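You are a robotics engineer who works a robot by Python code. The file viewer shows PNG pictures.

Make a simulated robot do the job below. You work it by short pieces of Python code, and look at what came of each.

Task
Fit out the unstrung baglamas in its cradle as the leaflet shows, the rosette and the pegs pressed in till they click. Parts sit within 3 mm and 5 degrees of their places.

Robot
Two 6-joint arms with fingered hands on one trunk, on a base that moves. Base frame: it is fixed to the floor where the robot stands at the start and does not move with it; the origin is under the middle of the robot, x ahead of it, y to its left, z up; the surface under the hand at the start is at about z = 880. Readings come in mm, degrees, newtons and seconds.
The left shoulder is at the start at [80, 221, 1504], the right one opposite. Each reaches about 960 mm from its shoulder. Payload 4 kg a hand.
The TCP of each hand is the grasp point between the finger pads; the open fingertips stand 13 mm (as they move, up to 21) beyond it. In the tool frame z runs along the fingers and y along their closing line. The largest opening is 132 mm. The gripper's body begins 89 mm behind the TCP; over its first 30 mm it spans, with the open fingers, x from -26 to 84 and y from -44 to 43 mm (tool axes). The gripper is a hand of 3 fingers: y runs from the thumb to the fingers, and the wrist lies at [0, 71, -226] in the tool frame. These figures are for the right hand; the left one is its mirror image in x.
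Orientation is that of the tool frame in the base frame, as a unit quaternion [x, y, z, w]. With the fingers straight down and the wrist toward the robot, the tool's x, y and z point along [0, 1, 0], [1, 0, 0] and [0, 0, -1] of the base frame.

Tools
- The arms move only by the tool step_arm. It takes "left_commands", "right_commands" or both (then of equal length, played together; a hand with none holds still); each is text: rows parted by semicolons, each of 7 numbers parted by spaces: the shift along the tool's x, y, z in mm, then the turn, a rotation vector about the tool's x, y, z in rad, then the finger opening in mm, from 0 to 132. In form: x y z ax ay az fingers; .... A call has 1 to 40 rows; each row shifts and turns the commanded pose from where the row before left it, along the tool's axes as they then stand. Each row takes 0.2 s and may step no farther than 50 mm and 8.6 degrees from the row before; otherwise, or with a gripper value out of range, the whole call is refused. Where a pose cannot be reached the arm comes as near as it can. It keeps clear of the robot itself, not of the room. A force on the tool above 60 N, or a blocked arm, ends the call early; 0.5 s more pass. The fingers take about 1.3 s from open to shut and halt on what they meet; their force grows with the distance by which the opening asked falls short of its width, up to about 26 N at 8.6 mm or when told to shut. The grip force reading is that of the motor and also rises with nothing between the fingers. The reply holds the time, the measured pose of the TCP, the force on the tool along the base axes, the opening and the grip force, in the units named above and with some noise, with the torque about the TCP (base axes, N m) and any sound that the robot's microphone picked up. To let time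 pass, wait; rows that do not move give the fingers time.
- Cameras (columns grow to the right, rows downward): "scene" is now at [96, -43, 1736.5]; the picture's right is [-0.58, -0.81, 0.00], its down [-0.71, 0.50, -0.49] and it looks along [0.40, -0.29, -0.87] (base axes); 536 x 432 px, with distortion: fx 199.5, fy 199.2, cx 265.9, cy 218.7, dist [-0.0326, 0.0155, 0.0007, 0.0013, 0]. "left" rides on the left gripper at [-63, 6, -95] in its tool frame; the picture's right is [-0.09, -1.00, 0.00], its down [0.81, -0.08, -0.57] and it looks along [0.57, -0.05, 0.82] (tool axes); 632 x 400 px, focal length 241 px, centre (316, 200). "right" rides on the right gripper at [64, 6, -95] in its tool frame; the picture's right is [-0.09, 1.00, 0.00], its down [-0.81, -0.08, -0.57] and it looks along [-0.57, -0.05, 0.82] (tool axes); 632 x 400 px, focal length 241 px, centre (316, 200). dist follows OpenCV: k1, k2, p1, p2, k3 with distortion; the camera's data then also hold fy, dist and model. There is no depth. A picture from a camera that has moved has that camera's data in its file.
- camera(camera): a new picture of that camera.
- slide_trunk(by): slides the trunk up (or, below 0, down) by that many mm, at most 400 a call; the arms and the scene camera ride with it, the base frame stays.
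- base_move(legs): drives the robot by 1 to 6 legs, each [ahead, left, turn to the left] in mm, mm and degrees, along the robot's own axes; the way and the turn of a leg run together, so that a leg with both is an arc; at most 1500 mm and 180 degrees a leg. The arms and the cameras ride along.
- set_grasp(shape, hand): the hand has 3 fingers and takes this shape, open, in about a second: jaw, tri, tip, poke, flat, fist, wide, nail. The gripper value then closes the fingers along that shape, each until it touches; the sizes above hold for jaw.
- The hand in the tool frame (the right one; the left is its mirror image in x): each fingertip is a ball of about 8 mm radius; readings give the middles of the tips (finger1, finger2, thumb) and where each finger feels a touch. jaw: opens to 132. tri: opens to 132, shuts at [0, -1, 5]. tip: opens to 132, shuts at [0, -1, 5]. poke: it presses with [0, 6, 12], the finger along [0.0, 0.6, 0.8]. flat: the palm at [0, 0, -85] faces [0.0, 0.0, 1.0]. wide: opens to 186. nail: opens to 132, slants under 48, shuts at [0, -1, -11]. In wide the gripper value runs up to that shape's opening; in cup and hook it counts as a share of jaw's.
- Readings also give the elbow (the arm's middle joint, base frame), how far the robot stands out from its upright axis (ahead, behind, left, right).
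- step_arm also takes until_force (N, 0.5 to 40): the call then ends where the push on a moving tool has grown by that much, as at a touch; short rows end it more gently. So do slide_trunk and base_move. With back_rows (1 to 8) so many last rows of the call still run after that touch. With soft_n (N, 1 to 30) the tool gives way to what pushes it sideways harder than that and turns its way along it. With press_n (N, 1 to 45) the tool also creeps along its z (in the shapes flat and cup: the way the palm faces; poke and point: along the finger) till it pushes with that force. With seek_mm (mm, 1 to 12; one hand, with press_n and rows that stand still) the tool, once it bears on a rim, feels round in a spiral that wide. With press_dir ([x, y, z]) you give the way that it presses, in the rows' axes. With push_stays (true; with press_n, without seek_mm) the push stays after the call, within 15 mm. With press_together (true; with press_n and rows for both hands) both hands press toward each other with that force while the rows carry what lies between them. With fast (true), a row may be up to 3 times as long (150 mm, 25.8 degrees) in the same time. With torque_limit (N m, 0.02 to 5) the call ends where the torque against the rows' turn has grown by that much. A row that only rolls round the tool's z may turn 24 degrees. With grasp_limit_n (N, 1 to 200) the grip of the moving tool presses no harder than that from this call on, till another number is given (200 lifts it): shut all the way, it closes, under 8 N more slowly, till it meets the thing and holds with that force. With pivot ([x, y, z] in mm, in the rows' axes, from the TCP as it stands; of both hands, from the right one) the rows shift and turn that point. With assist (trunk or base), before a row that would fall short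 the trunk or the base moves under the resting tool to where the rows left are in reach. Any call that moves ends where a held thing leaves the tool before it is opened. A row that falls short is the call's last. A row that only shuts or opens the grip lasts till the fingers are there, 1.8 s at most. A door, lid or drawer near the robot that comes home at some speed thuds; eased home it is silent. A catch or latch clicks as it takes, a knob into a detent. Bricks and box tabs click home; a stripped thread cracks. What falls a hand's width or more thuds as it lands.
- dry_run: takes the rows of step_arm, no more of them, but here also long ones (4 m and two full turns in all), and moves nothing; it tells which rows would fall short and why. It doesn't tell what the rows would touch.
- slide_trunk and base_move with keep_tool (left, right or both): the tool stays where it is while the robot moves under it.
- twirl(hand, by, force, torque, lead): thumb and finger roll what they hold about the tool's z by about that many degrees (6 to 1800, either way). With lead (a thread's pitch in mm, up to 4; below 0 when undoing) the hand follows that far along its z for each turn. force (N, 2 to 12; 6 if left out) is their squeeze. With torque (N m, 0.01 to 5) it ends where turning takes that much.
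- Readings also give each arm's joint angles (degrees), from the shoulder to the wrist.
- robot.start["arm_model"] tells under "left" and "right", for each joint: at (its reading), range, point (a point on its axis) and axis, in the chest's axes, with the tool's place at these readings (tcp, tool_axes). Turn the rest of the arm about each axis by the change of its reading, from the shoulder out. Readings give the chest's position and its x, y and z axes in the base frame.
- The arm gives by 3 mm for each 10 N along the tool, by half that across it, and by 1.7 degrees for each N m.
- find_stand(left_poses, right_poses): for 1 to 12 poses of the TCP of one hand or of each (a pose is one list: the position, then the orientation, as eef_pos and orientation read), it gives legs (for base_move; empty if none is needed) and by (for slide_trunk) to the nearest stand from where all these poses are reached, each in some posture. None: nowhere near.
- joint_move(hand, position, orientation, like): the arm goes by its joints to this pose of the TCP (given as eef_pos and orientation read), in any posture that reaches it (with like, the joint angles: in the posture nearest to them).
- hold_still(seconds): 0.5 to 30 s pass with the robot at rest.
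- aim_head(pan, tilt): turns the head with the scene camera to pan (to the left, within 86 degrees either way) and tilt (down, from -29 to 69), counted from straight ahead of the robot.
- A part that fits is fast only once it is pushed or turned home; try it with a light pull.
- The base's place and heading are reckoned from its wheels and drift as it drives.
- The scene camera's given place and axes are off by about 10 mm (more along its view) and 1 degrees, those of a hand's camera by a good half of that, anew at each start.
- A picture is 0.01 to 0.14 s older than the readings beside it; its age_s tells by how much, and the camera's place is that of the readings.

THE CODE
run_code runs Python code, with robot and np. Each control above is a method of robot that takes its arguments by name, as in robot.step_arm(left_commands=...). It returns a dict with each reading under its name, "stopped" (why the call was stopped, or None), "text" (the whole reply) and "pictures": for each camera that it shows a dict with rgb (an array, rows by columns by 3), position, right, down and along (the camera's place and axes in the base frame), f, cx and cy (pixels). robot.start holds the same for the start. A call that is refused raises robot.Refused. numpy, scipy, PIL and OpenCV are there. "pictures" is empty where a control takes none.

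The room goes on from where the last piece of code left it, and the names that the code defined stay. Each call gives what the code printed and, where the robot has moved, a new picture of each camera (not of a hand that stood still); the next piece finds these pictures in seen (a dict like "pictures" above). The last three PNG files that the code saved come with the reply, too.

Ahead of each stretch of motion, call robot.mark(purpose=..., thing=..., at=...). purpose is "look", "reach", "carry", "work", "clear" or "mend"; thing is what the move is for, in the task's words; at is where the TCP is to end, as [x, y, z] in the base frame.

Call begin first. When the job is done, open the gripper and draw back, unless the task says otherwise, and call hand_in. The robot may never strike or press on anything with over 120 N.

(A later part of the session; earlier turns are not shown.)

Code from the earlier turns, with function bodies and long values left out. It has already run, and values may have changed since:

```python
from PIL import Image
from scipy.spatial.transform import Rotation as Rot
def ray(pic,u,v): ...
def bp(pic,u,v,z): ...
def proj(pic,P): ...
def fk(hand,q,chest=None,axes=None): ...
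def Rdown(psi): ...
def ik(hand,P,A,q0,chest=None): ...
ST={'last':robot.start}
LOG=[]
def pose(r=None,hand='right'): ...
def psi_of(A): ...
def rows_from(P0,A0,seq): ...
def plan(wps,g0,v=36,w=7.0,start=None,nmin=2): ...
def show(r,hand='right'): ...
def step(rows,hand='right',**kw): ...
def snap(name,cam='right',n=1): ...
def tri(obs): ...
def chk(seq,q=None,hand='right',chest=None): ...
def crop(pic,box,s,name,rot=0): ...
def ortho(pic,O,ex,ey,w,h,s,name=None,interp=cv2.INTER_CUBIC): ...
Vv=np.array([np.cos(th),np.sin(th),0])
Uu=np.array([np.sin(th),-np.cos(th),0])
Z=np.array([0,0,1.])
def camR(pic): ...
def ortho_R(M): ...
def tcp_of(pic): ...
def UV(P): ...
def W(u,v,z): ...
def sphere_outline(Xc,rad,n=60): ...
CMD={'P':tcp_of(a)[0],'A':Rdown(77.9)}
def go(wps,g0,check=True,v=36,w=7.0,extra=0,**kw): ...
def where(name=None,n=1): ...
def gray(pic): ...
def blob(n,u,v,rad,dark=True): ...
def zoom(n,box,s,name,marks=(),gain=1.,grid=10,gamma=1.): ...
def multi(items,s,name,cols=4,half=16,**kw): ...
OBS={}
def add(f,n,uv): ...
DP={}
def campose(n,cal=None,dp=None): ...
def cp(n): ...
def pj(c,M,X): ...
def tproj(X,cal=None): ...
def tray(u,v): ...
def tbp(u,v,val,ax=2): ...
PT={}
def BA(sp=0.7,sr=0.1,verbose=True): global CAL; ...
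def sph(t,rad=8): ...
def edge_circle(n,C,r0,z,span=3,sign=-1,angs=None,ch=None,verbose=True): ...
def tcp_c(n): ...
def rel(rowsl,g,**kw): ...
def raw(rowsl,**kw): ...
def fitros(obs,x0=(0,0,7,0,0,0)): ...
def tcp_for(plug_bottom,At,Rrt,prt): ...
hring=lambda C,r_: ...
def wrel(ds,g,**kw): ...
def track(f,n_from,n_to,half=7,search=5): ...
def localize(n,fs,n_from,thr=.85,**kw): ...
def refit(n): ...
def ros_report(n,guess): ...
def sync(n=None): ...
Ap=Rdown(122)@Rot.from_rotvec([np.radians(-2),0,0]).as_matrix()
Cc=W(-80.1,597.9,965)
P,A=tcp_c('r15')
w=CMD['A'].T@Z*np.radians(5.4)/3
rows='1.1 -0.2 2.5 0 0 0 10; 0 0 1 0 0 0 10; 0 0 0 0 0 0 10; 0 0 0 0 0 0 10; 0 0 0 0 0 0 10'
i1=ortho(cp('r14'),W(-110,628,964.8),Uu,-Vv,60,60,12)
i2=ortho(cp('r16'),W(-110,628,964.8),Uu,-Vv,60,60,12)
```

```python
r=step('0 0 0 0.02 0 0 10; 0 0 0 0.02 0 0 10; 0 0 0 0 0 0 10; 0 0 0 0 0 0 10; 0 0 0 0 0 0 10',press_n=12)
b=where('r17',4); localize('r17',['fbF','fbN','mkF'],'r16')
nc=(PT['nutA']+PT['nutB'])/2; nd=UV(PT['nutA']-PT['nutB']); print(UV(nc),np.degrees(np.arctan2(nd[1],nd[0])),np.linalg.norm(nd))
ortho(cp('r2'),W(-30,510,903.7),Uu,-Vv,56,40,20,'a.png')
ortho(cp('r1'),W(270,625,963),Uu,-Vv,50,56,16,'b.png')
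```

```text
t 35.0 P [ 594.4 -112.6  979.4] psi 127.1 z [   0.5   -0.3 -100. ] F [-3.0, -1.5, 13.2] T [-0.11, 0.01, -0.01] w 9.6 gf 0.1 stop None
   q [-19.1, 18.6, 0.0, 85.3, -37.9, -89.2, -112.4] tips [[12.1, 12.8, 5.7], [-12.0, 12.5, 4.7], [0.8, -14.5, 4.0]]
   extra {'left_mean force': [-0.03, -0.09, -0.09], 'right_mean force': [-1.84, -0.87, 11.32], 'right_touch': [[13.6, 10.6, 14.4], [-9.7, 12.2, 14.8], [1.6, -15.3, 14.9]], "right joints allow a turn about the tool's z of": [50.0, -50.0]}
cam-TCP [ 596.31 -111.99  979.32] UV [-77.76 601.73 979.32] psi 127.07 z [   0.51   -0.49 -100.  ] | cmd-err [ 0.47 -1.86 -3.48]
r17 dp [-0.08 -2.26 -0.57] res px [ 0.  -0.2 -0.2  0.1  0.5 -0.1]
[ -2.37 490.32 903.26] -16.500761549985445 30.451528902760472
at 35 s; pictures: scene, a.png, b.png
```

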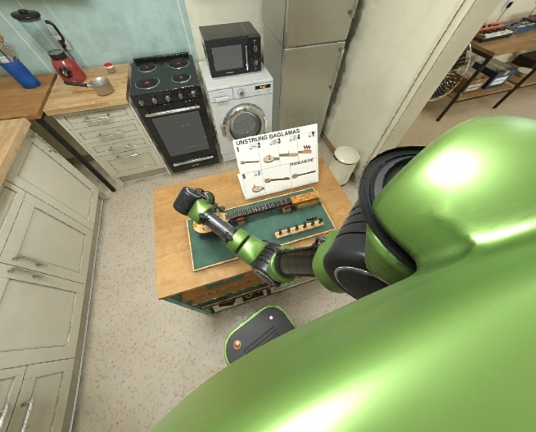

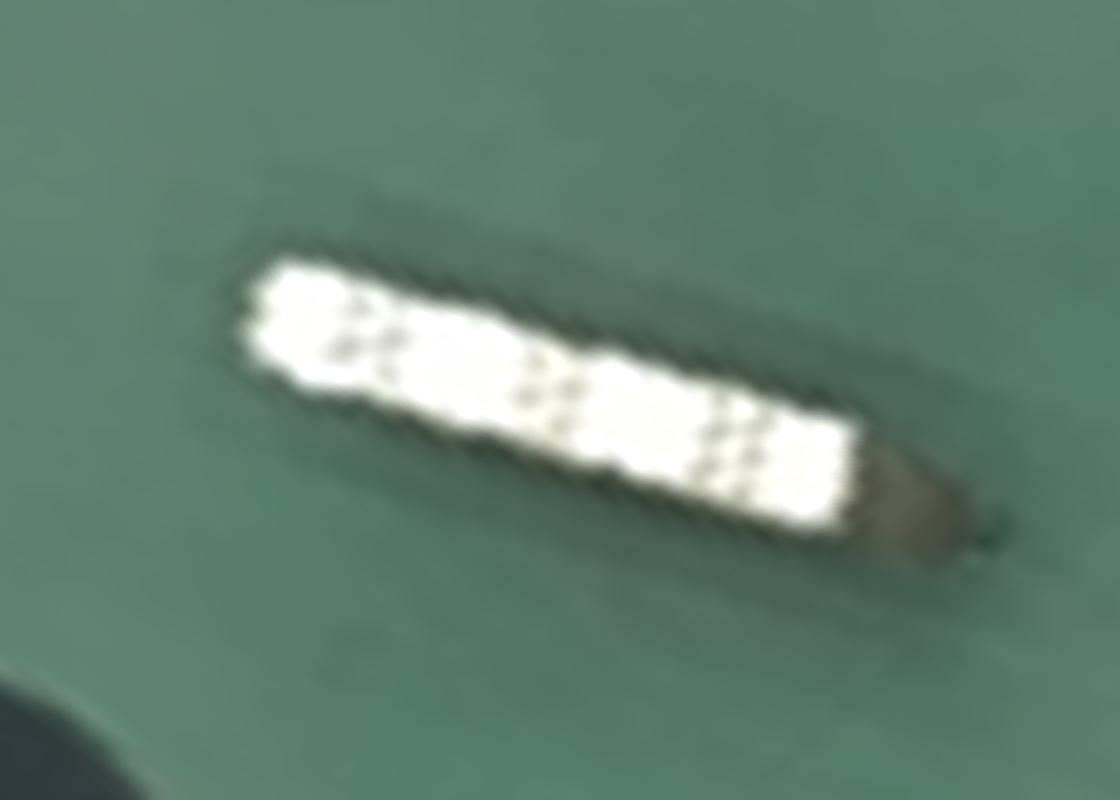

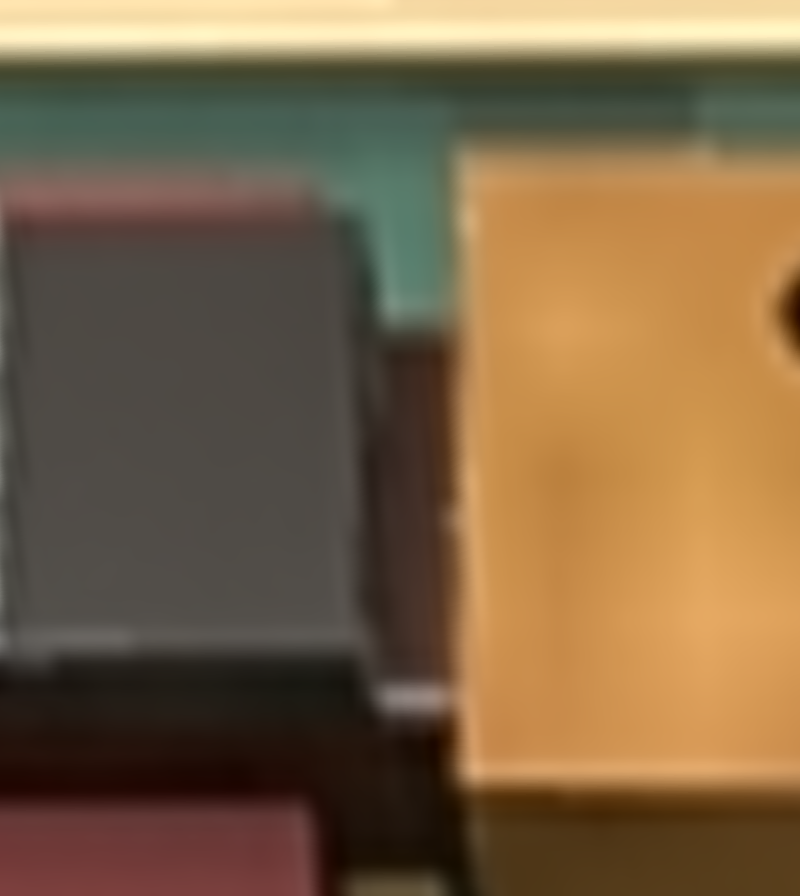

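```python
sync(); CMD['P'][2]-=3
robot.mark(purpose='clear',thing='rosette',at=list(W(-60,570,1015)))
r=go([(CMD['P']+[0,0,18],CMD['A'],20),(W(-62,572,1015),Rdown(132),60)],10,v=20)
b=where('r18',6); localize('r18',['fbF','fbN','mkF'],'r16',search=7)
robot.mark(purpose='reach',thing='nut',at=list(nc+[0,0,5]))
r=robot.set_grasp(shape='nail',hand='right'); ST['last']=r; show(r)
sync()
r=go([(W(-15,505,985),Rdown(143),50),(nc+[0,0,32],Rdown(145.5),18)],132,v=20,extra=2)
b=where('r19',6)
tips=np.array(r['right_fingertips'])
zoom('r19',(230,110,430,270),7,'a.png',[sph(t) for t in tips],gain=1.3,grid=10)
zoom('r18',(230,60,430,260),6,'b.png',gain=1.,grid=10)
```

```text
min [ -19.38   14.66    0.     84.66  -38.05  -92.95 -120.72] max [ -19.12   19.67    0.     96.89  -36.45  -89.55 -112.65] end [ -19.38   14.66    0.     96.89  -36.45  -92.95 -120.72]
t 36.5 P [ 562.5 -119.2 1012.8] psi 132.1 z [   0.3    0.3 -100. ] F [-0.2, 0.1, -0.1] T [0.02, -0.01, -0.02] w 59.2 gf 0.1 stop None
   q [-19.4, 13.8, 0.0, 97.9, -36.3, -92.8, -120.5] tips [[12.1, 36.5, 4.2], [-11.9, 36.8, 4.5], [0.6, -39.4, 3.7]]
   extra {"right joints allow a turn about the tool's z of": [40.0, -50.0]}
cam-TCP [ 562.5  -117.05 1010.59] UV [ -62.5   571.14 1010.59] psi 131.88 z [   0.09    0.38 -100.  ] | cmd-err [-0.66  0.74 -4.41]
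r18 dp [0.09 0.3  0.48] res px [-0.1 -0.1 -0.3  0.1  0.5  0. ]
t 37.4 P [ 562.6 -119.2 1012.7] psi 132.1 z [   0.3    0.3 -100. ] F [0.5, -0.3, 0.4] T [0.03, -0.02, 0.01] w 131.4 gf 0.0 stop None
   q [-19.4, 13.8, 0.0, 97.9, -36.2, -92.8, -120.5] tips [[11.5, 72.4, 6.6], [-12.1, 73.3, 4.4], [0.4, -73.1, 4.1]]
min [ -19.36   -5.08    0.     98.87  -35.98  -92.4  -128.71] max [ -18.32   12.62    0.    110.69  -31.67  -77.28 -121.29] end [ -18.32   -5.08    0.    107.12  -31.67  -77.28 -126.98]
t 40.2 P [ 463.6 -151.3  937.3] psi 145.5 z [   0.2    0.5 -100. ] F [-0.1, -1.1, 0.3] T [0.01, 0.05, 0.03] w 19.6 gf 0.0 stop None
   q [-18.2, -6.0, 0.0, 108.6, -31.4, -77.4, -127.2] tips [[11.8, 18.5, -11.6], [-12.1, 16.9, -11.3], [0.9, -18.1, -11.1]]
   extra {'left_mean force': [0.16, -0.16, -0.17], 'right_mean force': [-0.13, -0.41, 0.18], "right joints allow a turn about the tool's z of": [60.0, -30.0]}
cam-TCP [ 465.14 -150.07  935.94] UV [ -1.01 488.75 935.94] psi 145.55 z [  -0.05    0.32 -100.  ] | cmd-err [-1.92 -0.81  0.68]
at 40 s; pictures: scene, right, a.png, b.png
```

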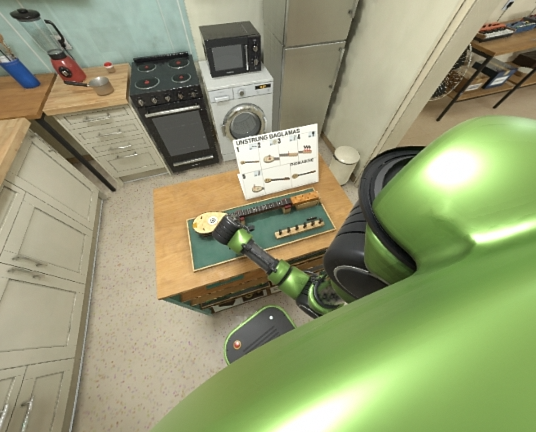

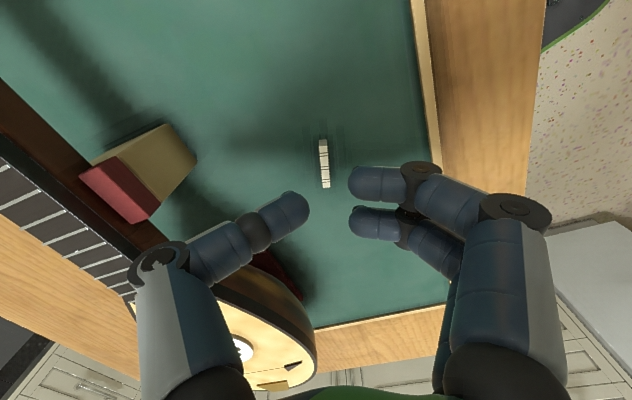

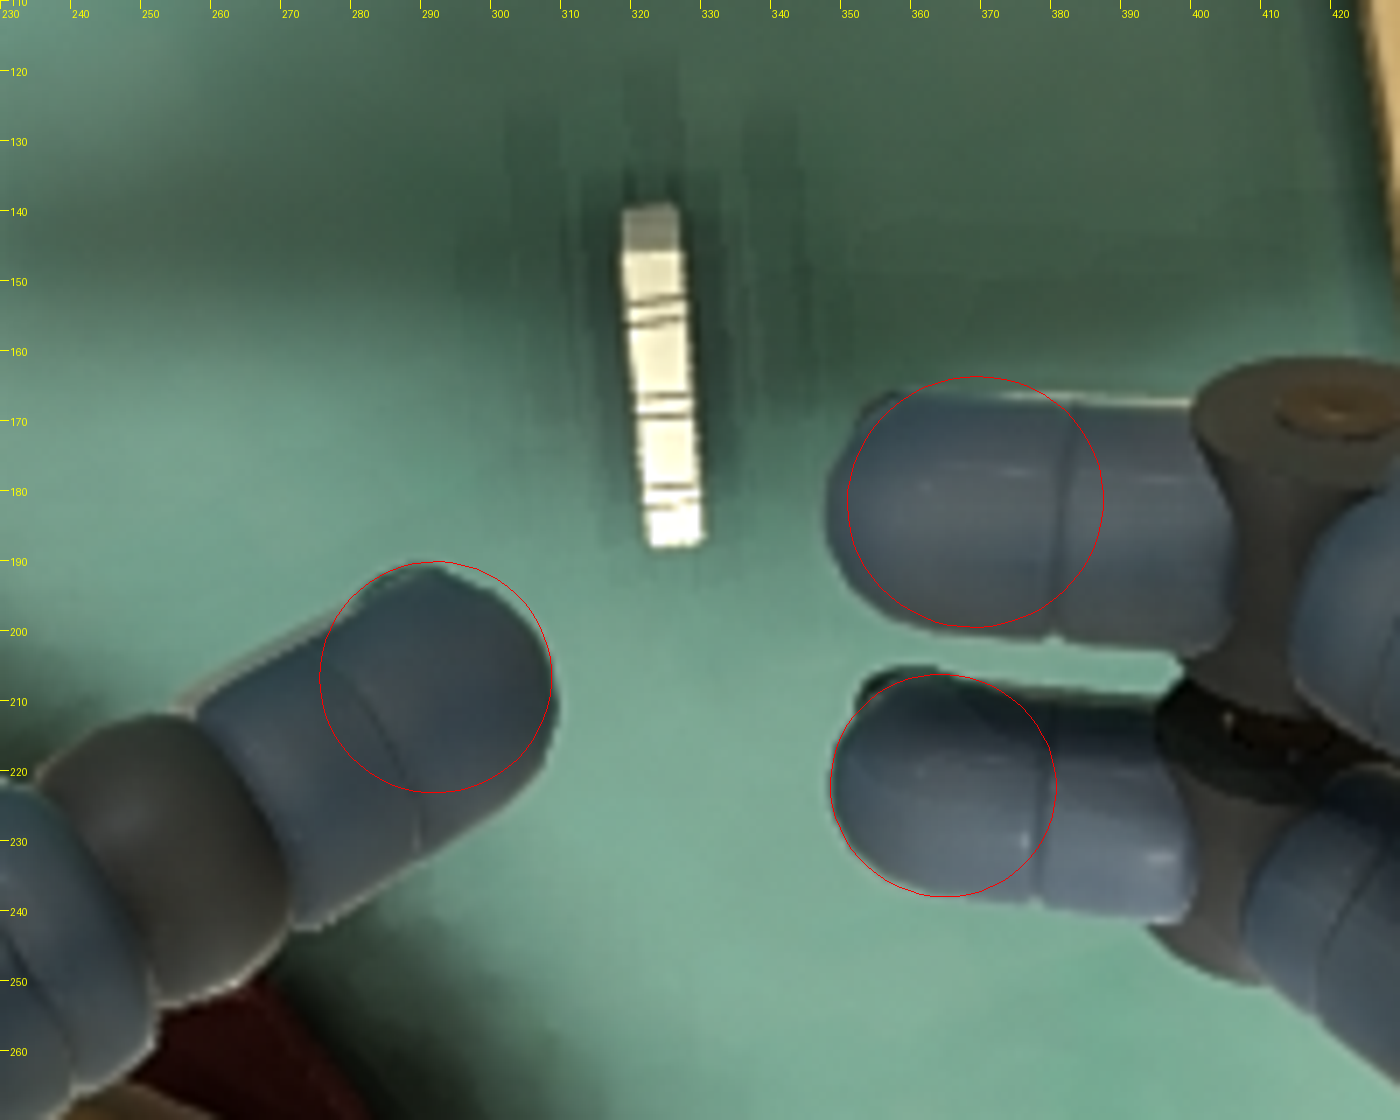

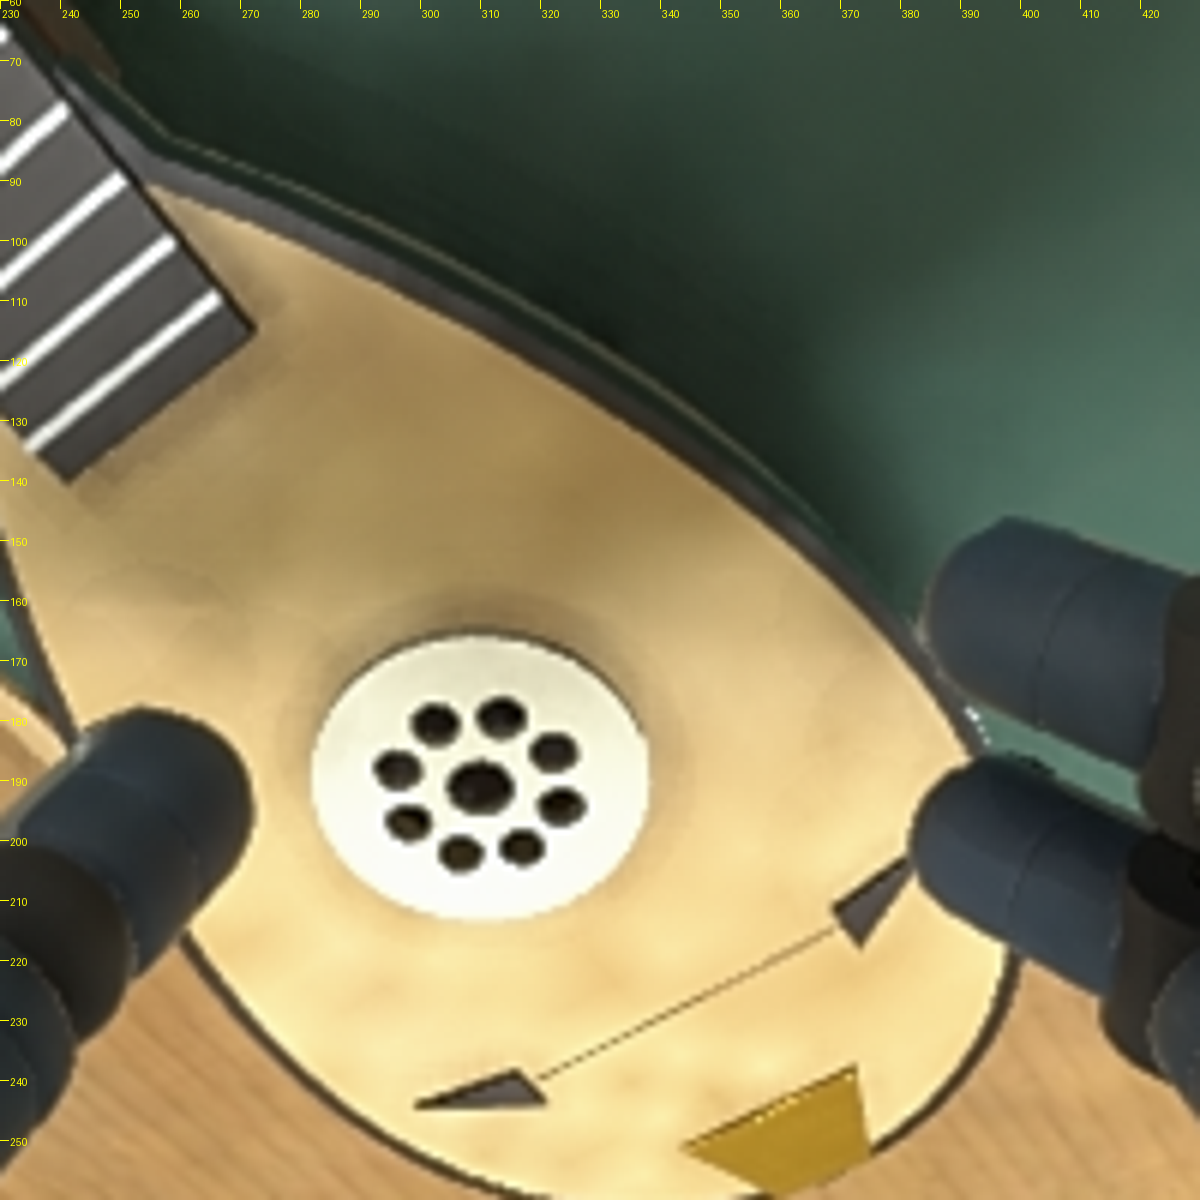

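```python
zoom('r19',(265,155,385,245),13,'a.png',gain=2.2,grid=5)
add('nutA','r19',(323.1,145.7)); add('nutB','r19',(326.5,188.0))
add('supB','r19',track('supB','r4','r19')[0]); 
multi([('r19',*OBS['supB']['r19']),('r19',*pj(*campose('r19'),PT['padA'])[0]),('r19',*pj(*campose('r19'),PT['matNLi'])[0]),('r19',323,145.7)],12,'b.png')
for x in(-9,-8,-7,-6): print('f2',tbp(353,207.5,x,0))
for x in(15,16,17,18): print('f1',tbp(353.5,168,x,0))
for x in(3,4,5,6): print('th',tbp(293,191,x,0))
```

```text
f2 [-9.   12.16 -2.47]
f2 [-8.   12.01 -3.77]
f2 [-7.   11.87 -5.08]
f2 [-6.   11.73 -6.38]
f1 [15.   12.58 -3.35]
f1 [16.   12.36 -5.21]
f1 [17.   12.15 -7.08]
f1 [18.   11.94 -8.94]
th [  3.   -18.36  -0.26]
th [  4.   -18.07  -1.83]
th [  5.   -17.78  -3.4 ]
th [  6.   -17.49  -4.98]
at 40 s; pictures: a.png, b.png
```

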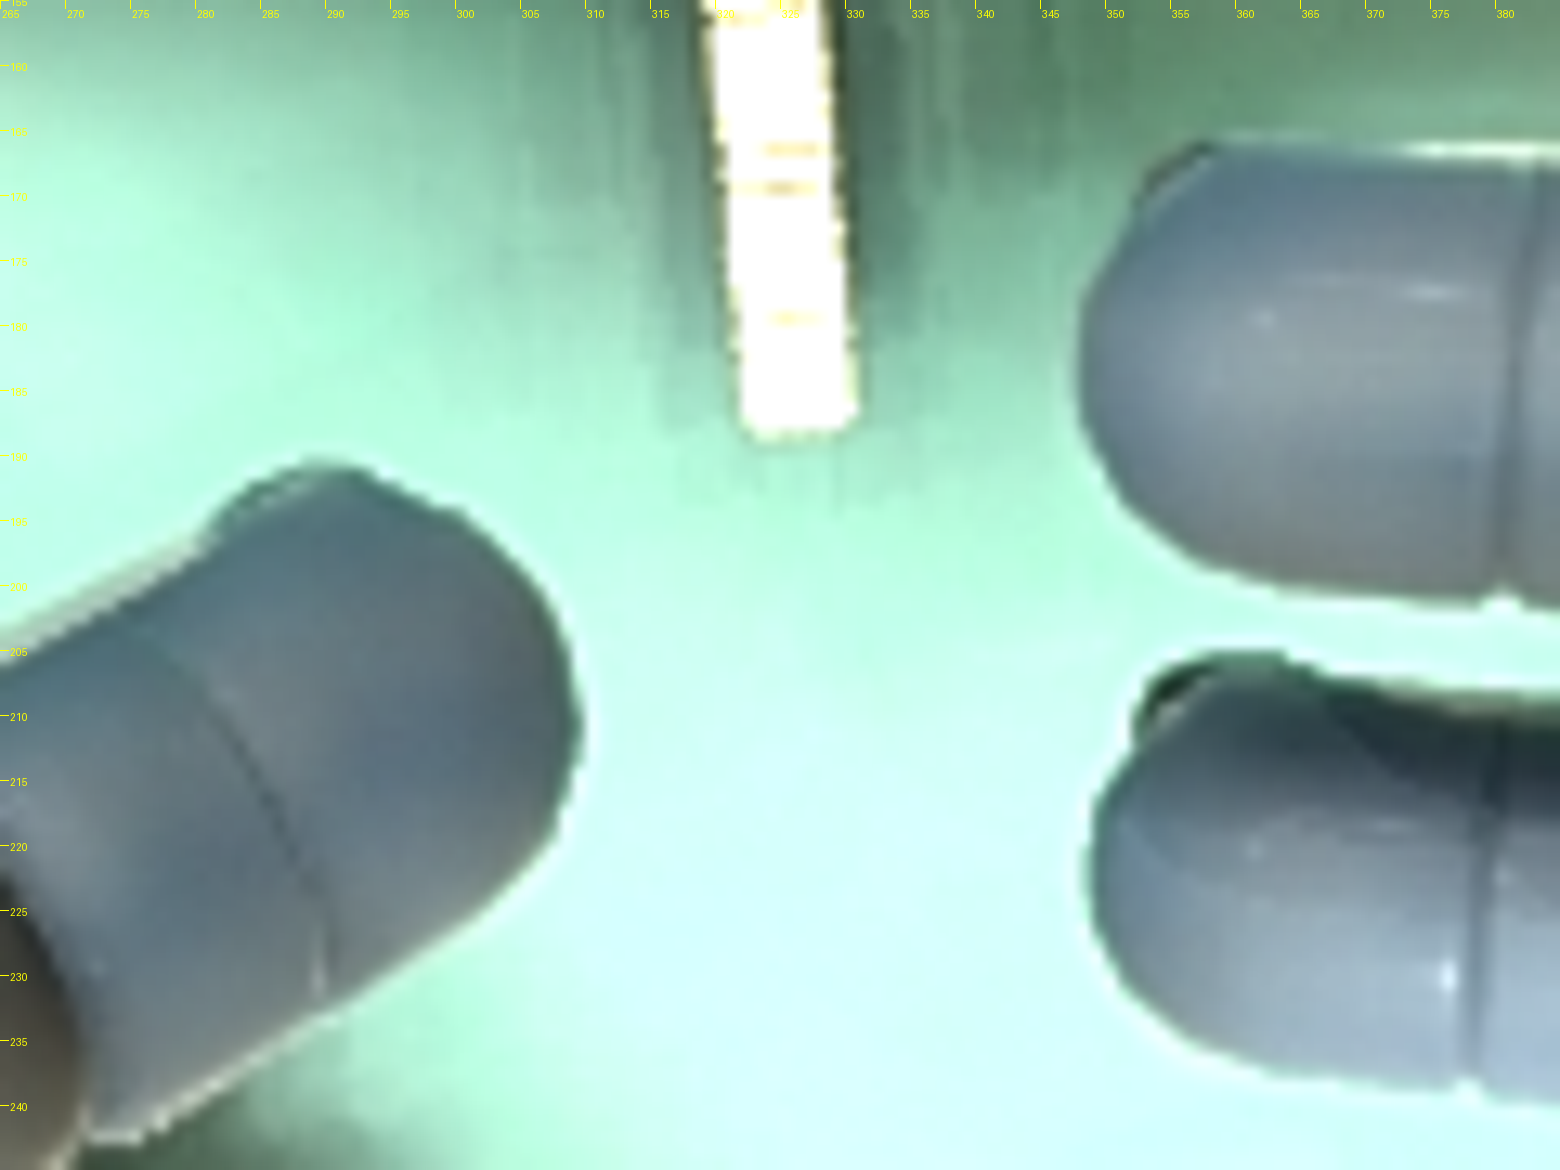

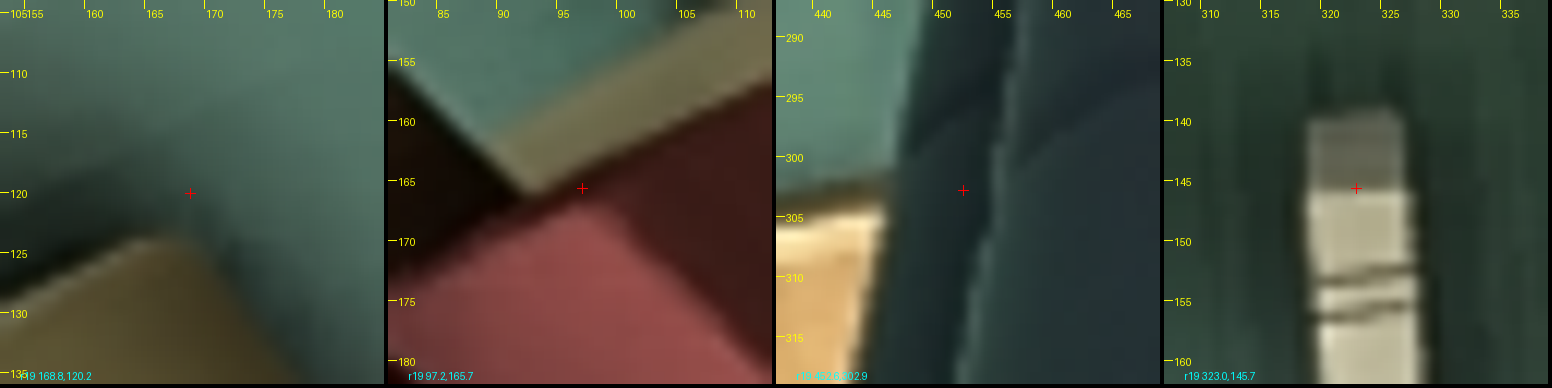

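```python
add('supB','r19',(168.0,122.8)); add('padA','r19',(97.6,166.5))
for f in('fbF','fbN','mkF','tpF'):
    for n in ('r11','r12','r13','r15','r16','r17'): OBS[f].pop(n,None)
uv,sc=track('tpF','r9','r18'); add('tpF','r18',uv)
add('nutAb','r19',(323.0,139.3)); add('nutAb','r4',(363.2,295.0))
BA(verbose=False)
for f in('nutA','nutB','nutAb','supB','hole','hdNR','hdFR','dotB','fret5N','fret5F'): print(f,UV(PT[f]),[round(float(np.linalg.norm(pj(*campose(n),PT[f])[0]-uv)),1) for n,uv in OBS[f].items()])
print('dp',UV(DP['r19'][:3]))
zt=(PT['nutA'][2]+PT['nutB'][2])/2
P,A=tcp_c('r19'); tl=lambda X:A.T@(X-P)
for uv in[(318.8,146),(327.4,145.5),(322.4,188.3),(330.6,187.6)]: print(tl(bp(cp('r19'),*uv,zt)))
```

```text
cal [  5.98  -4.85 -10.04] [0.34 0.03 0.44] sd [0.62 0.58 0.66] [0.15 0.16 0.11] cost 23.05657602313072
nutA [ 11.2  486.19 902.44] [0.2, 0.1, 0.1]
nutB [-17.81 494.88 902.82] [0.1, 0.2, 0.1]
nutAb [ 11.26 485.84 892.58] [0.2, 0.3]
supB [ 57.05 571.25 891.98] [0.4, 0.2, 0.2, 0.6, 0.3]
hole [-79.45 597.41 962.17] [0.2, 0.2, 0.3]
hdNR [432.86 576.54 961.5 ] [0.2, 0.2]
hdFR [433.12 616.37 962.13] [0.3, 0.2]
dotB [196.27 597.37 964.27] [0.1, 0.1]
fret5N [206.02 583.03 964.45] [0.2, 0.1]
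fret5F [205.67 611.06 964.43] [0.0, 0.0]
dp [ 0.28 -0.3   0.1 ]
[12.24 -3.84 33.38]
[12.04  1.37 33.39]
[-18.24  -4.25  33.44]
[-18.22   1.33  33.45]
at 40 s; pictures: none, as the robot has not moved
```

```python
sync('r19'); nc=(PT['nutA']+PT['nutB'])/2
An=Rdown(145.4)
tgt=nc-An@[-0.15,-0.5,-9.3]
robot.mark(purpose='reach',thing='nut',at=list(tgt))
r=go([(tgt,An,13)],18,v=14,extra=1,until_force=4)
b=where('r20',6)
localize('r20',['nutA','nutB','padA','supB'],'r19',half=4,search=3,thr=.7)
P,A=tcp_c('r20'); print('nut top in tool',A.T@(nc-P))
tips=np.array(r['right_fingertips'])
zoom('r20',(265,145,385,245),12,'a.png',[sph(t) for t in tips]+[pj(*campose('r20'),PT[f]) for f in('nutA','nutB')],gain=1.5,grid=5)
```

```text
min [ -18.5    -5.38    0.    100.19  -32.82  -76.74 -126.79] max [ -18.22   -5.15    0.    106.88  -31.54  -71.51 -122.87] end [ -18.5    -5.15    0.    100.19  -32.82  -71.51 -122.87]
t 42.5 P [ 469.7 -146.6  895.1] psi 145.5 z [  -0.     0.4 -100. ] F [-0.6, 0.4, 0.0] T [-0.03, -0.01, -0.03] w 13.3 gf 0.1 stop None
   q [-18.6, -5.4, 0.0, 100.9, -32.6, -71.7, -123.1] tips [[11.7, 14.6, -11.1], [-12.5, 15.2, -11.2], [-0.4, -15.8, -11.8]]
   extra {"right joints allow a turn about the tool's z of": [70.0, -40.0]}
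cam-TCP [ 469.82 -146.9   894.56] UV [ -5.48 492.22 894.56] psi 145.57 z [  -0.04    0.17 -100.  ] | cmd-err [2.77 1.38 1.23]
  miss padA 0.0
r20 dp [-0.04 -0.45 -1.  ] res px [ 0.2 -0.2 -0.4 -0.   0.4  0.2]
nut top in tool [ 2.45  0.59 -9.07]
at 42 s; pictures: scene, right, a.png
```

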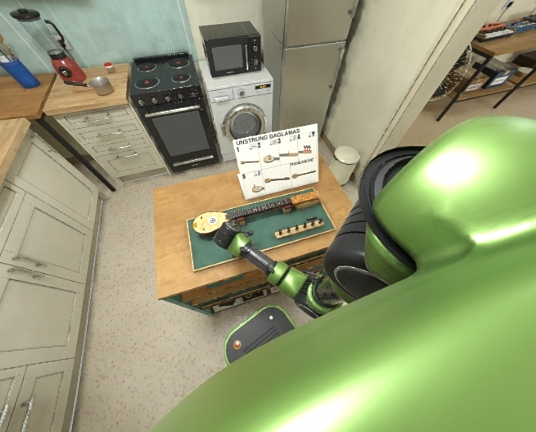

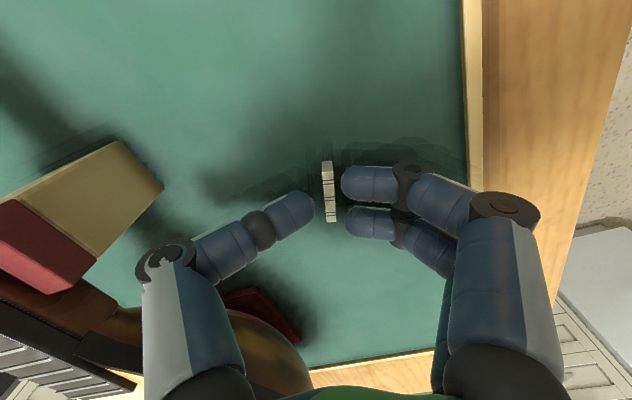

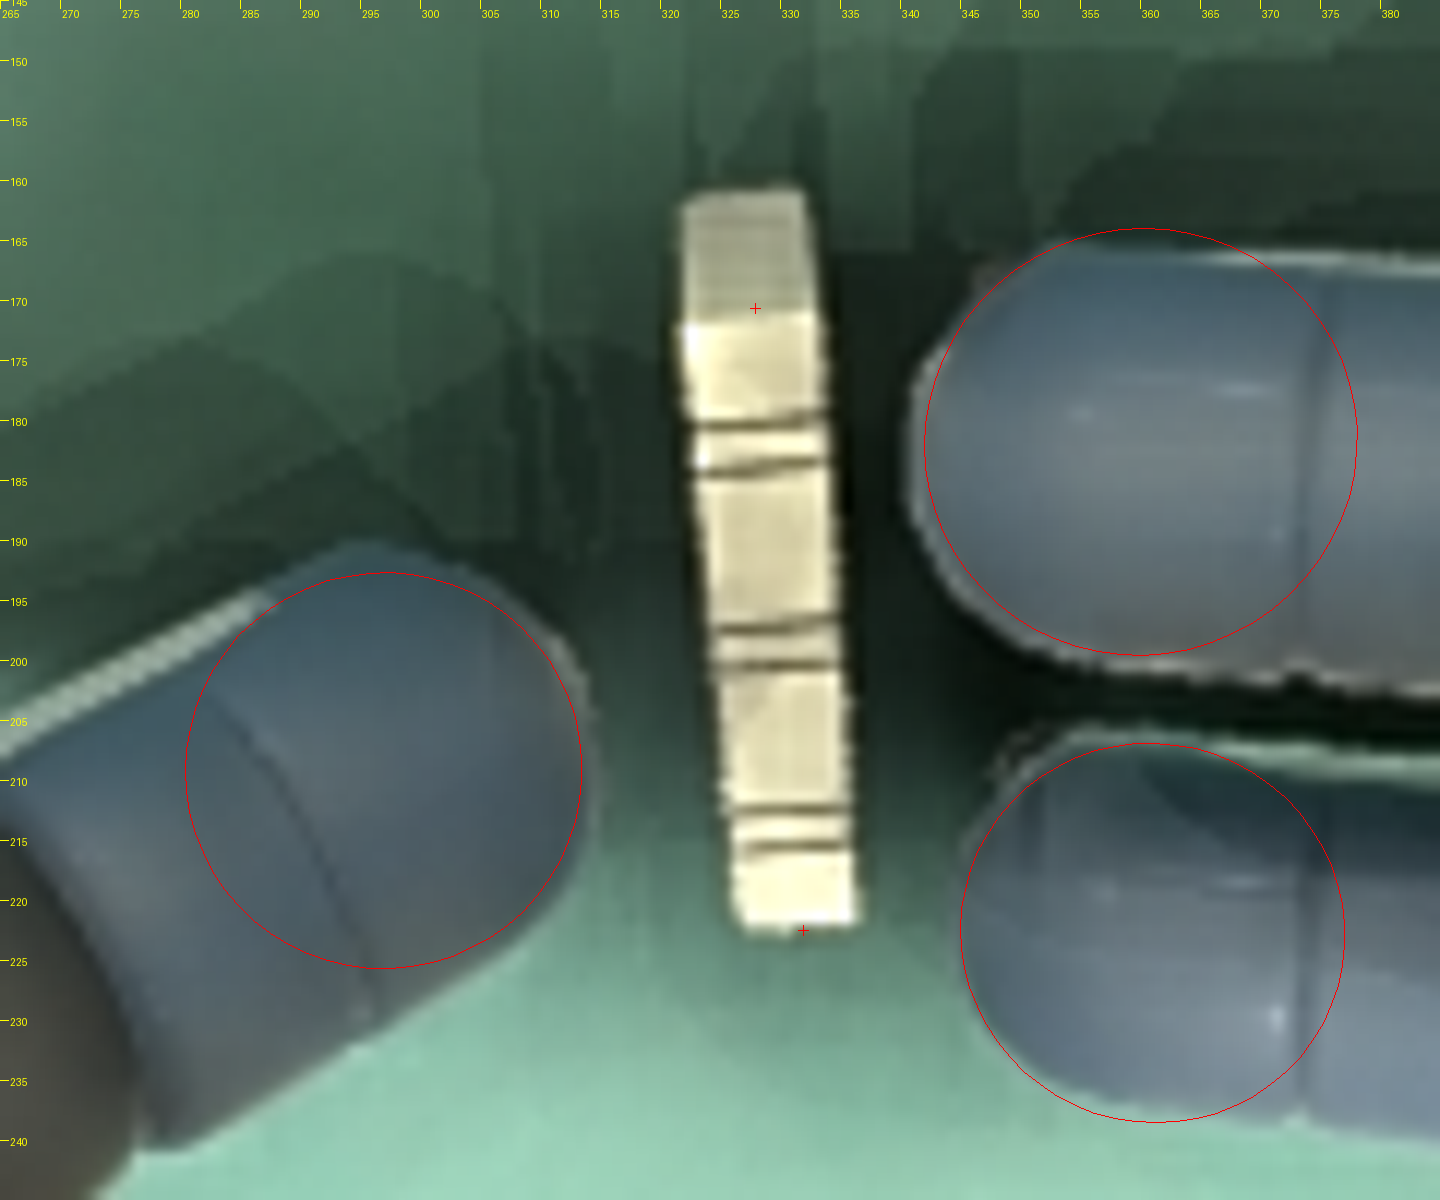

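```python
r=raw([(2.0,0.8,0.3,0,0,0,12),(1.0,0.3,0.2,0,0,0,10),(0,0,0,0,0,0,9),(0,0,0,0,0,0,6),(0,0,0,0,0,0,3),(0,0,0,0,0,0,0),(0,0,0,0,0,0,0)],grasp_limit_n=5)
b=where('r21',6)
localize('r21',['supB'],'r20',half=4,search=3,thr=.7)
P,A=tcp_c('r21'); print('nut top in tool',A.T@(nc-P))
tips=np.array(r['right_fingertips'])
zoom('r21',(265,145,385,245),12,'a.png',[sph(t) for t in tips]+[pj(*campose('r21'),PT[f]) for f in('nutA','nutB')],gain=1.5,grid=5)
```

```text
t 45.1 P [ 466.6 -150.   895. ] psi 145.5 z [   0.1    0.3 -100. ] F [0.8, -0.7, 1.6] T [0.01, -0.01, -0.02] w 0.0 gf 5.3 stop None
   q [-18.3, -5.9, 0.0, 101.5, -32.5, -71.6, -123.4] tips [[12.5, 7.7, -10.5], [-11.5, 8.1, -11.2], [0.7, -8.0, -13.4]]
   extra {'left_mean force': [-0.16, 0.35, -0.07], 'right_mean force': [-0.09, -0.16, 0.77], 'right_touch': [[10.8, 2.0, -7.0], [-11.7, 1.4, -6.3], [0.8, -2.8, -6.9]], "right joints allow a turn about the tool's z of": [70.0, -40.0]}
cam-TCP [ 467.22 -149.94  894.14] UV [ -1.78 490.69 894.14] psi 145.66 z [   0.04    0.06 -100.  ] | cmd-err [2.78 0.18 1.31]
r21 dp [-0.08 -0.33 -0.31] res px [ 0. -0.]
nut top in tool [-1.45  0.24 -8.8 ]
at 45 s; pictures: scene, right, a.png
```

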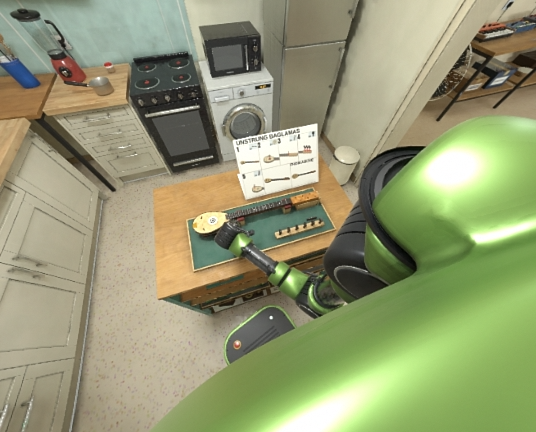

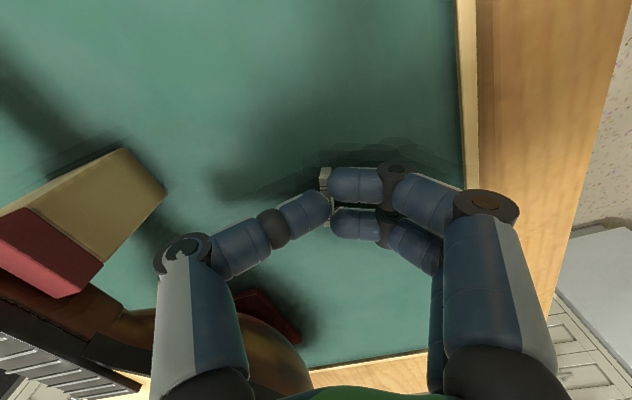

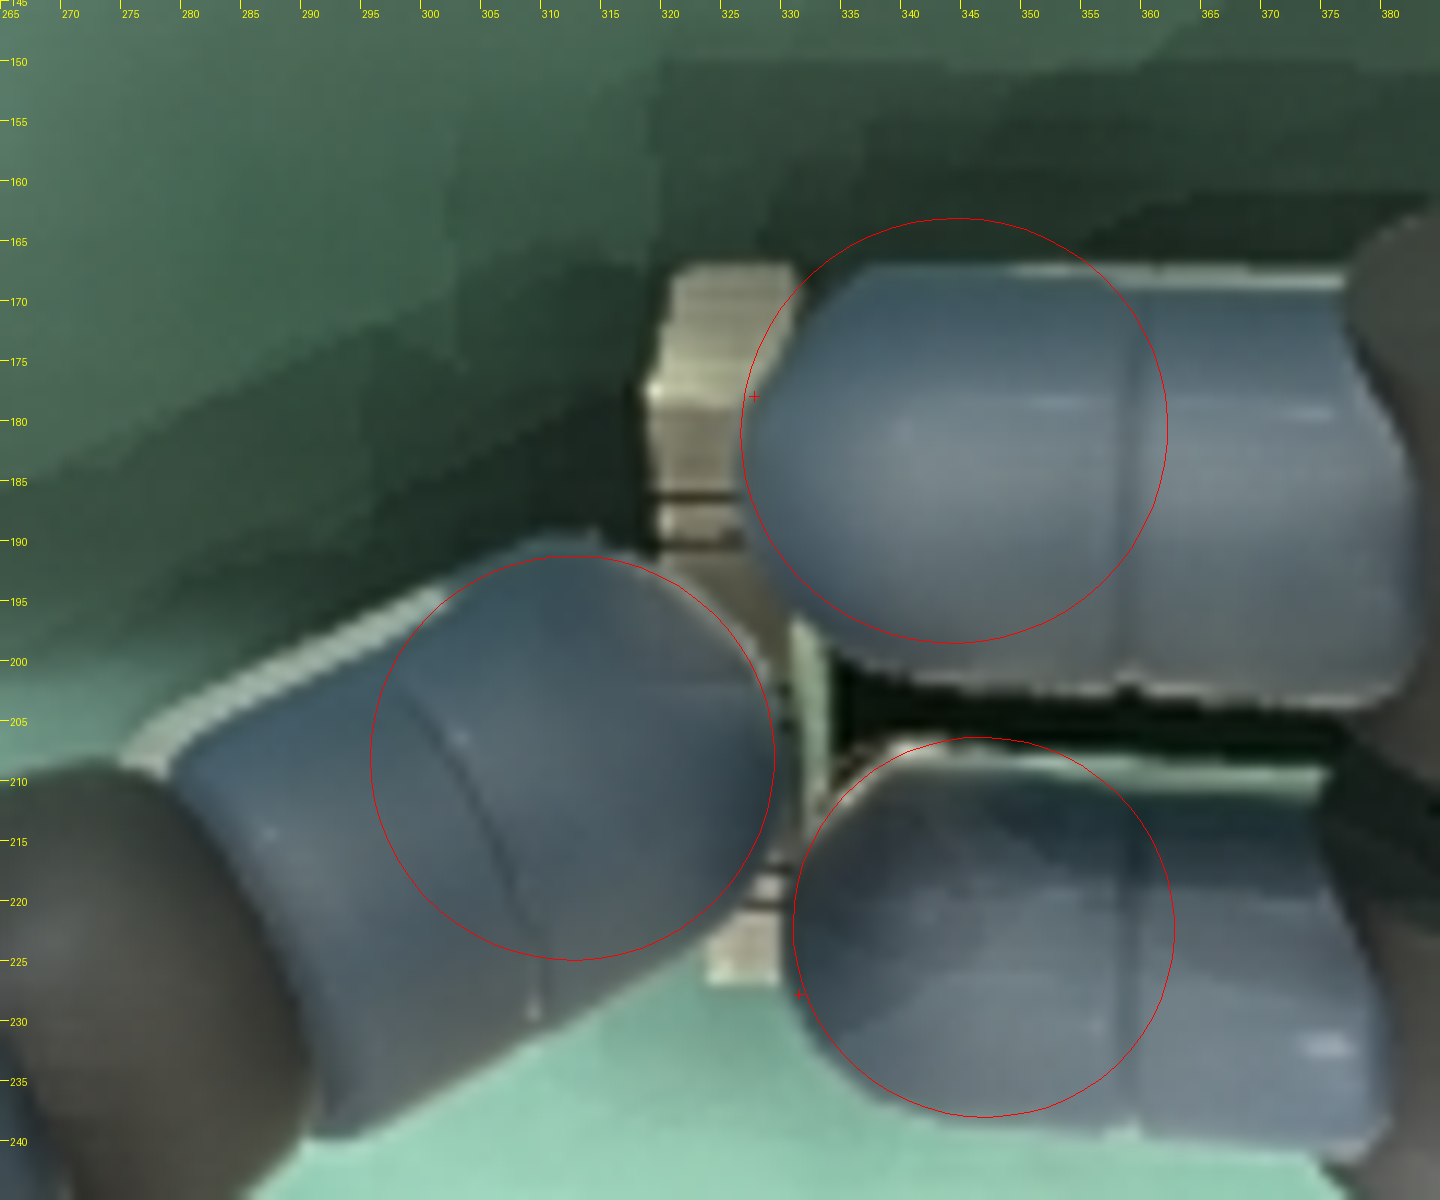

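```python
robot.mark(purpose='mend',thing='nut',at=list(CMD['P']))
A1=CMD['A']@Rot.from_rotvec([np.radians(-5.5),0,0]).as_matrix(); pv=np.array([0,-0.5,-11.])
P1=CMD['P']+CMD['A']@(pv+[-0.9,0.7,1.6])-A1@pv
rows,seq=plan([(P1,A1,9)],9,v=6,w=2.5,start=(CMD['P'],CMD['A']))
r=step('0 0 0 0 0 0 6; 0 0 0 0 0 0 9; '+rows+'; 0 0 0 0 0 0 9',until_force=4); CMD['P'],CMD['A']=P1,A1
b=where('r22',6)
localize('r22',['supB'],'r20',half=4,search=3,thr=.7)
P,A=tcp_c('r22'); print('nut top in tool',A.T@(nc-P))
tips=np.array(r['right_fingertips'])
for t_ in tips: print(UV(P+A@t_))
zoom('r22',(265,145,385,245),12,'a.png',[sph(t) for t in tips]+[pj(*campose('r22'),PT[f]) for f in('nutA','nutB','nutAb')],gain=1.5,grid=5)
```

```text
t 47.3 P [ 465.1 -150.9  893.1] psi 145.5 z [ -7.6   5.  -99.6] F [0.0, 0.5, -0.4] T [0.04, 0.04, 0.04] w 8.2 gf 0.1 stop None
   q [-15.9, -4.1, 0.0, 100.2, -27.0, -74.1, -127.2] tips [[12.1, 11.7, -10.8], [-12.1, 12.0, -10.7], [0.3, -12.6, -12.7]]
   extra {"right joints allow a turn about the tool's z of": [70.0, -30.0]}
cam-TCP [ 464.42 -148.35  891.38] UV [ -2.42 487.53 891.38] psi 145.54 z [ -7.93   5.26 -99.55] | cmd-err [0.9  0.04 0.05]
r22 dp [-0.2   0.06  0.08] res px [0. 0.]
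nut top in tool [ -1.47  -1.55 -11.38]
[  5.96 473.99 903.34]
[-17.34 480.54 903.23]
[  1.54 500.7  902.9 ]
at 47 s; pictures: scene, right, a.png
```

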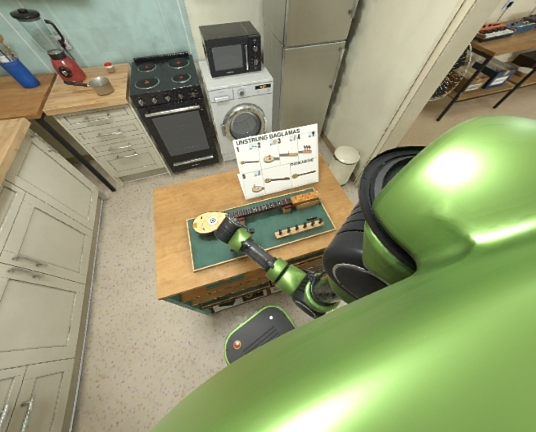

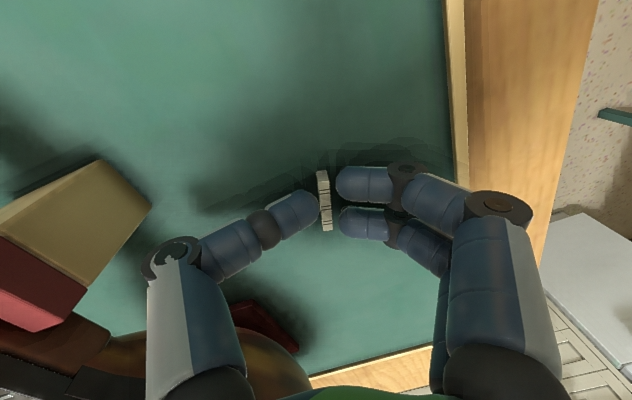

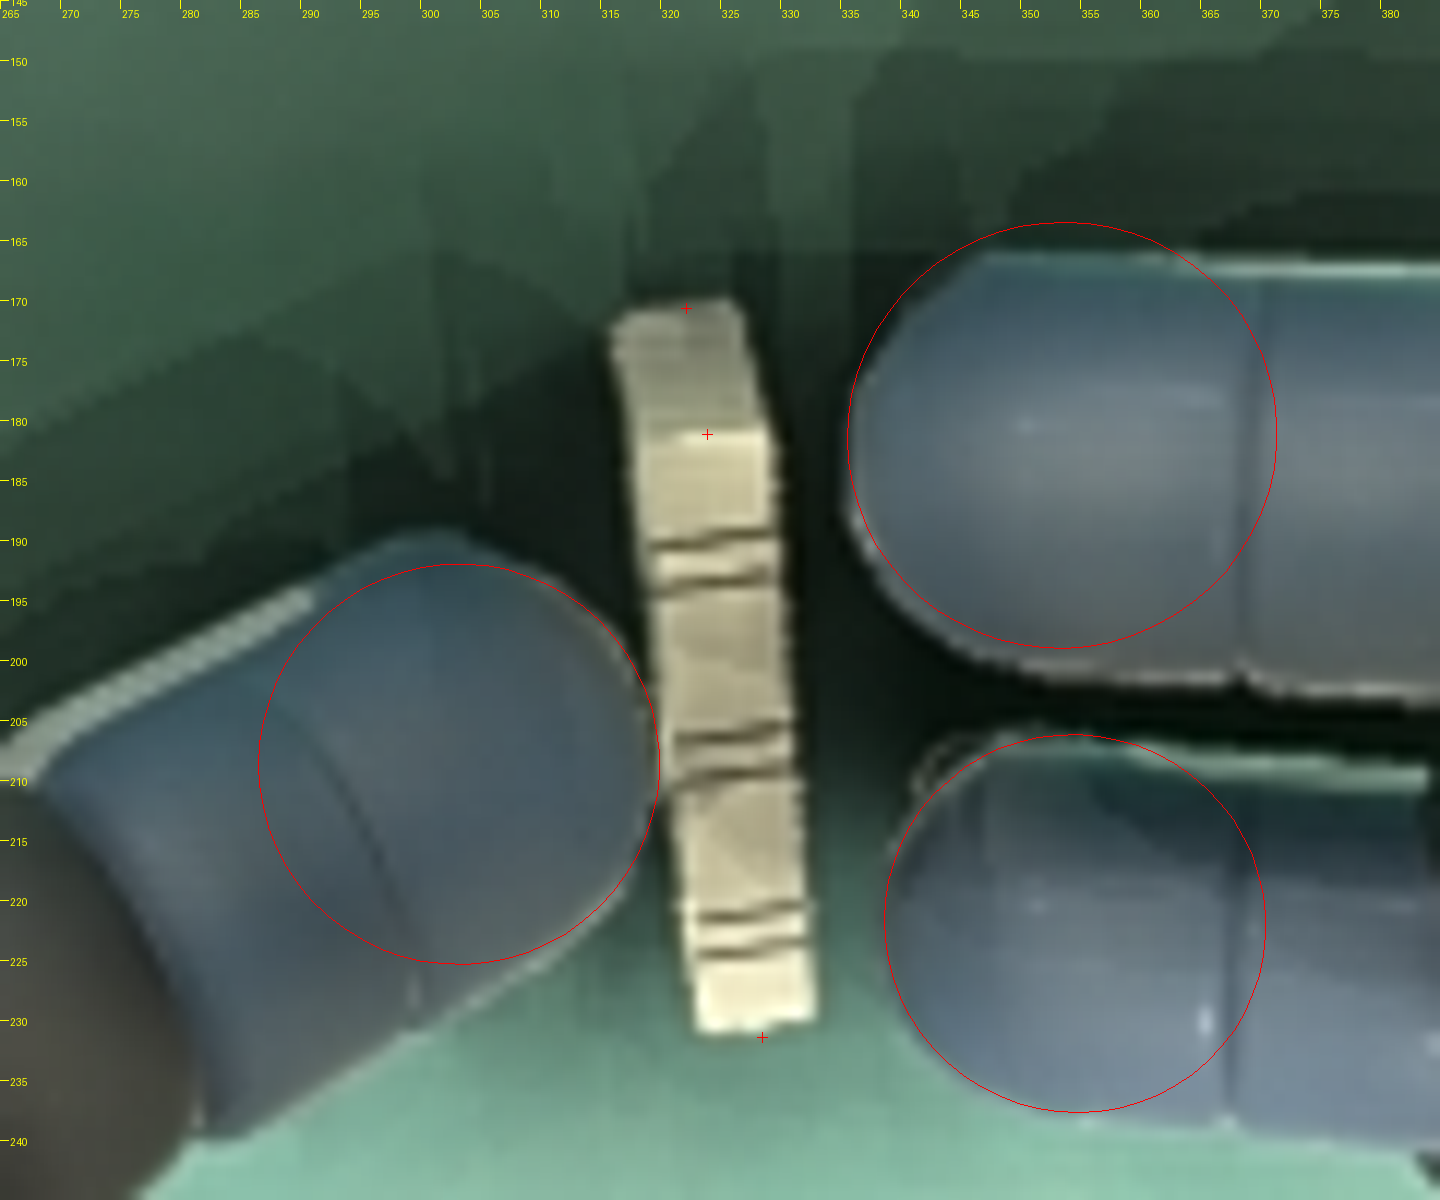

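```python
r=raw([(-0.5,-1.1,-0.4,0,0,0,9),(0,0,0,0,0,0,5),(0,0,0,0,0,0,0),(0,0,0,0,0,0,0)],grasp_limit_n=4)
b=where('r23',6)
localize('r23',['supB'],'r22',half=4,search=3,thr=.7)
P,A=tcp_c('r23'); print('nut top in tool',A.T@(nc-P))
tips=np.array(r['right_fingertips'])
for t_ in tips: print(UV(P+A@t_))
zoom('r23',(265,145,385,245),12,'a.png',[pj(*campose('r23'),PT[f]) for f in('nutA','nutB','nutAb')],gain=1.5,grid=5)
```

```text
t 48.9 P [ 466.7 -150.7  892.2] psi 145.5 z [ -7.9   5.1 -99.6] F [-0.3, -0.2, 0.7] T [0.0, 0.02, 0.01] w 1.8 gf 4.3 stop None
   q [-15.8, -3.8, 0.0, 99.9, -26.9, -74.1, -127.4] tips [[12.1, 8.5, -11.3], [-12.2, 8.9, -10.6], [-0.2, -9.0, -11.9]]
   extra {'left_mean force': [0.2, 0.07, -0.29], 'right_mean force': [-0.31, -0.1, 0.3], 'right_touch': [[10.1, 2.9, -10.0], [-12.5, 3.3, -9.9], [-0.1, -2.6, -11.3]], "right joints allow a turn about the tool's z of": [70.0, -30.0]}
cam-TCP [ 466.32 -149.11  892.81] UV [ -2.29 489.57 892.81] psi 145.71 z [ -7.88   5.08 -99.56] | cmd-err [ 1.59 -0.49  1.19]
r23 dp [-0.02 -0.92 -0.82] res px [ 0.1 -0.1]
nut top in tool [ -1.47  -0.52 -10.74]
[  7.2  478.16 904.07]
[-16.25 484.54 903.36]
[  0.31 498.39 902.99]
at 49 s; pictures: scene, right, a.png
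```

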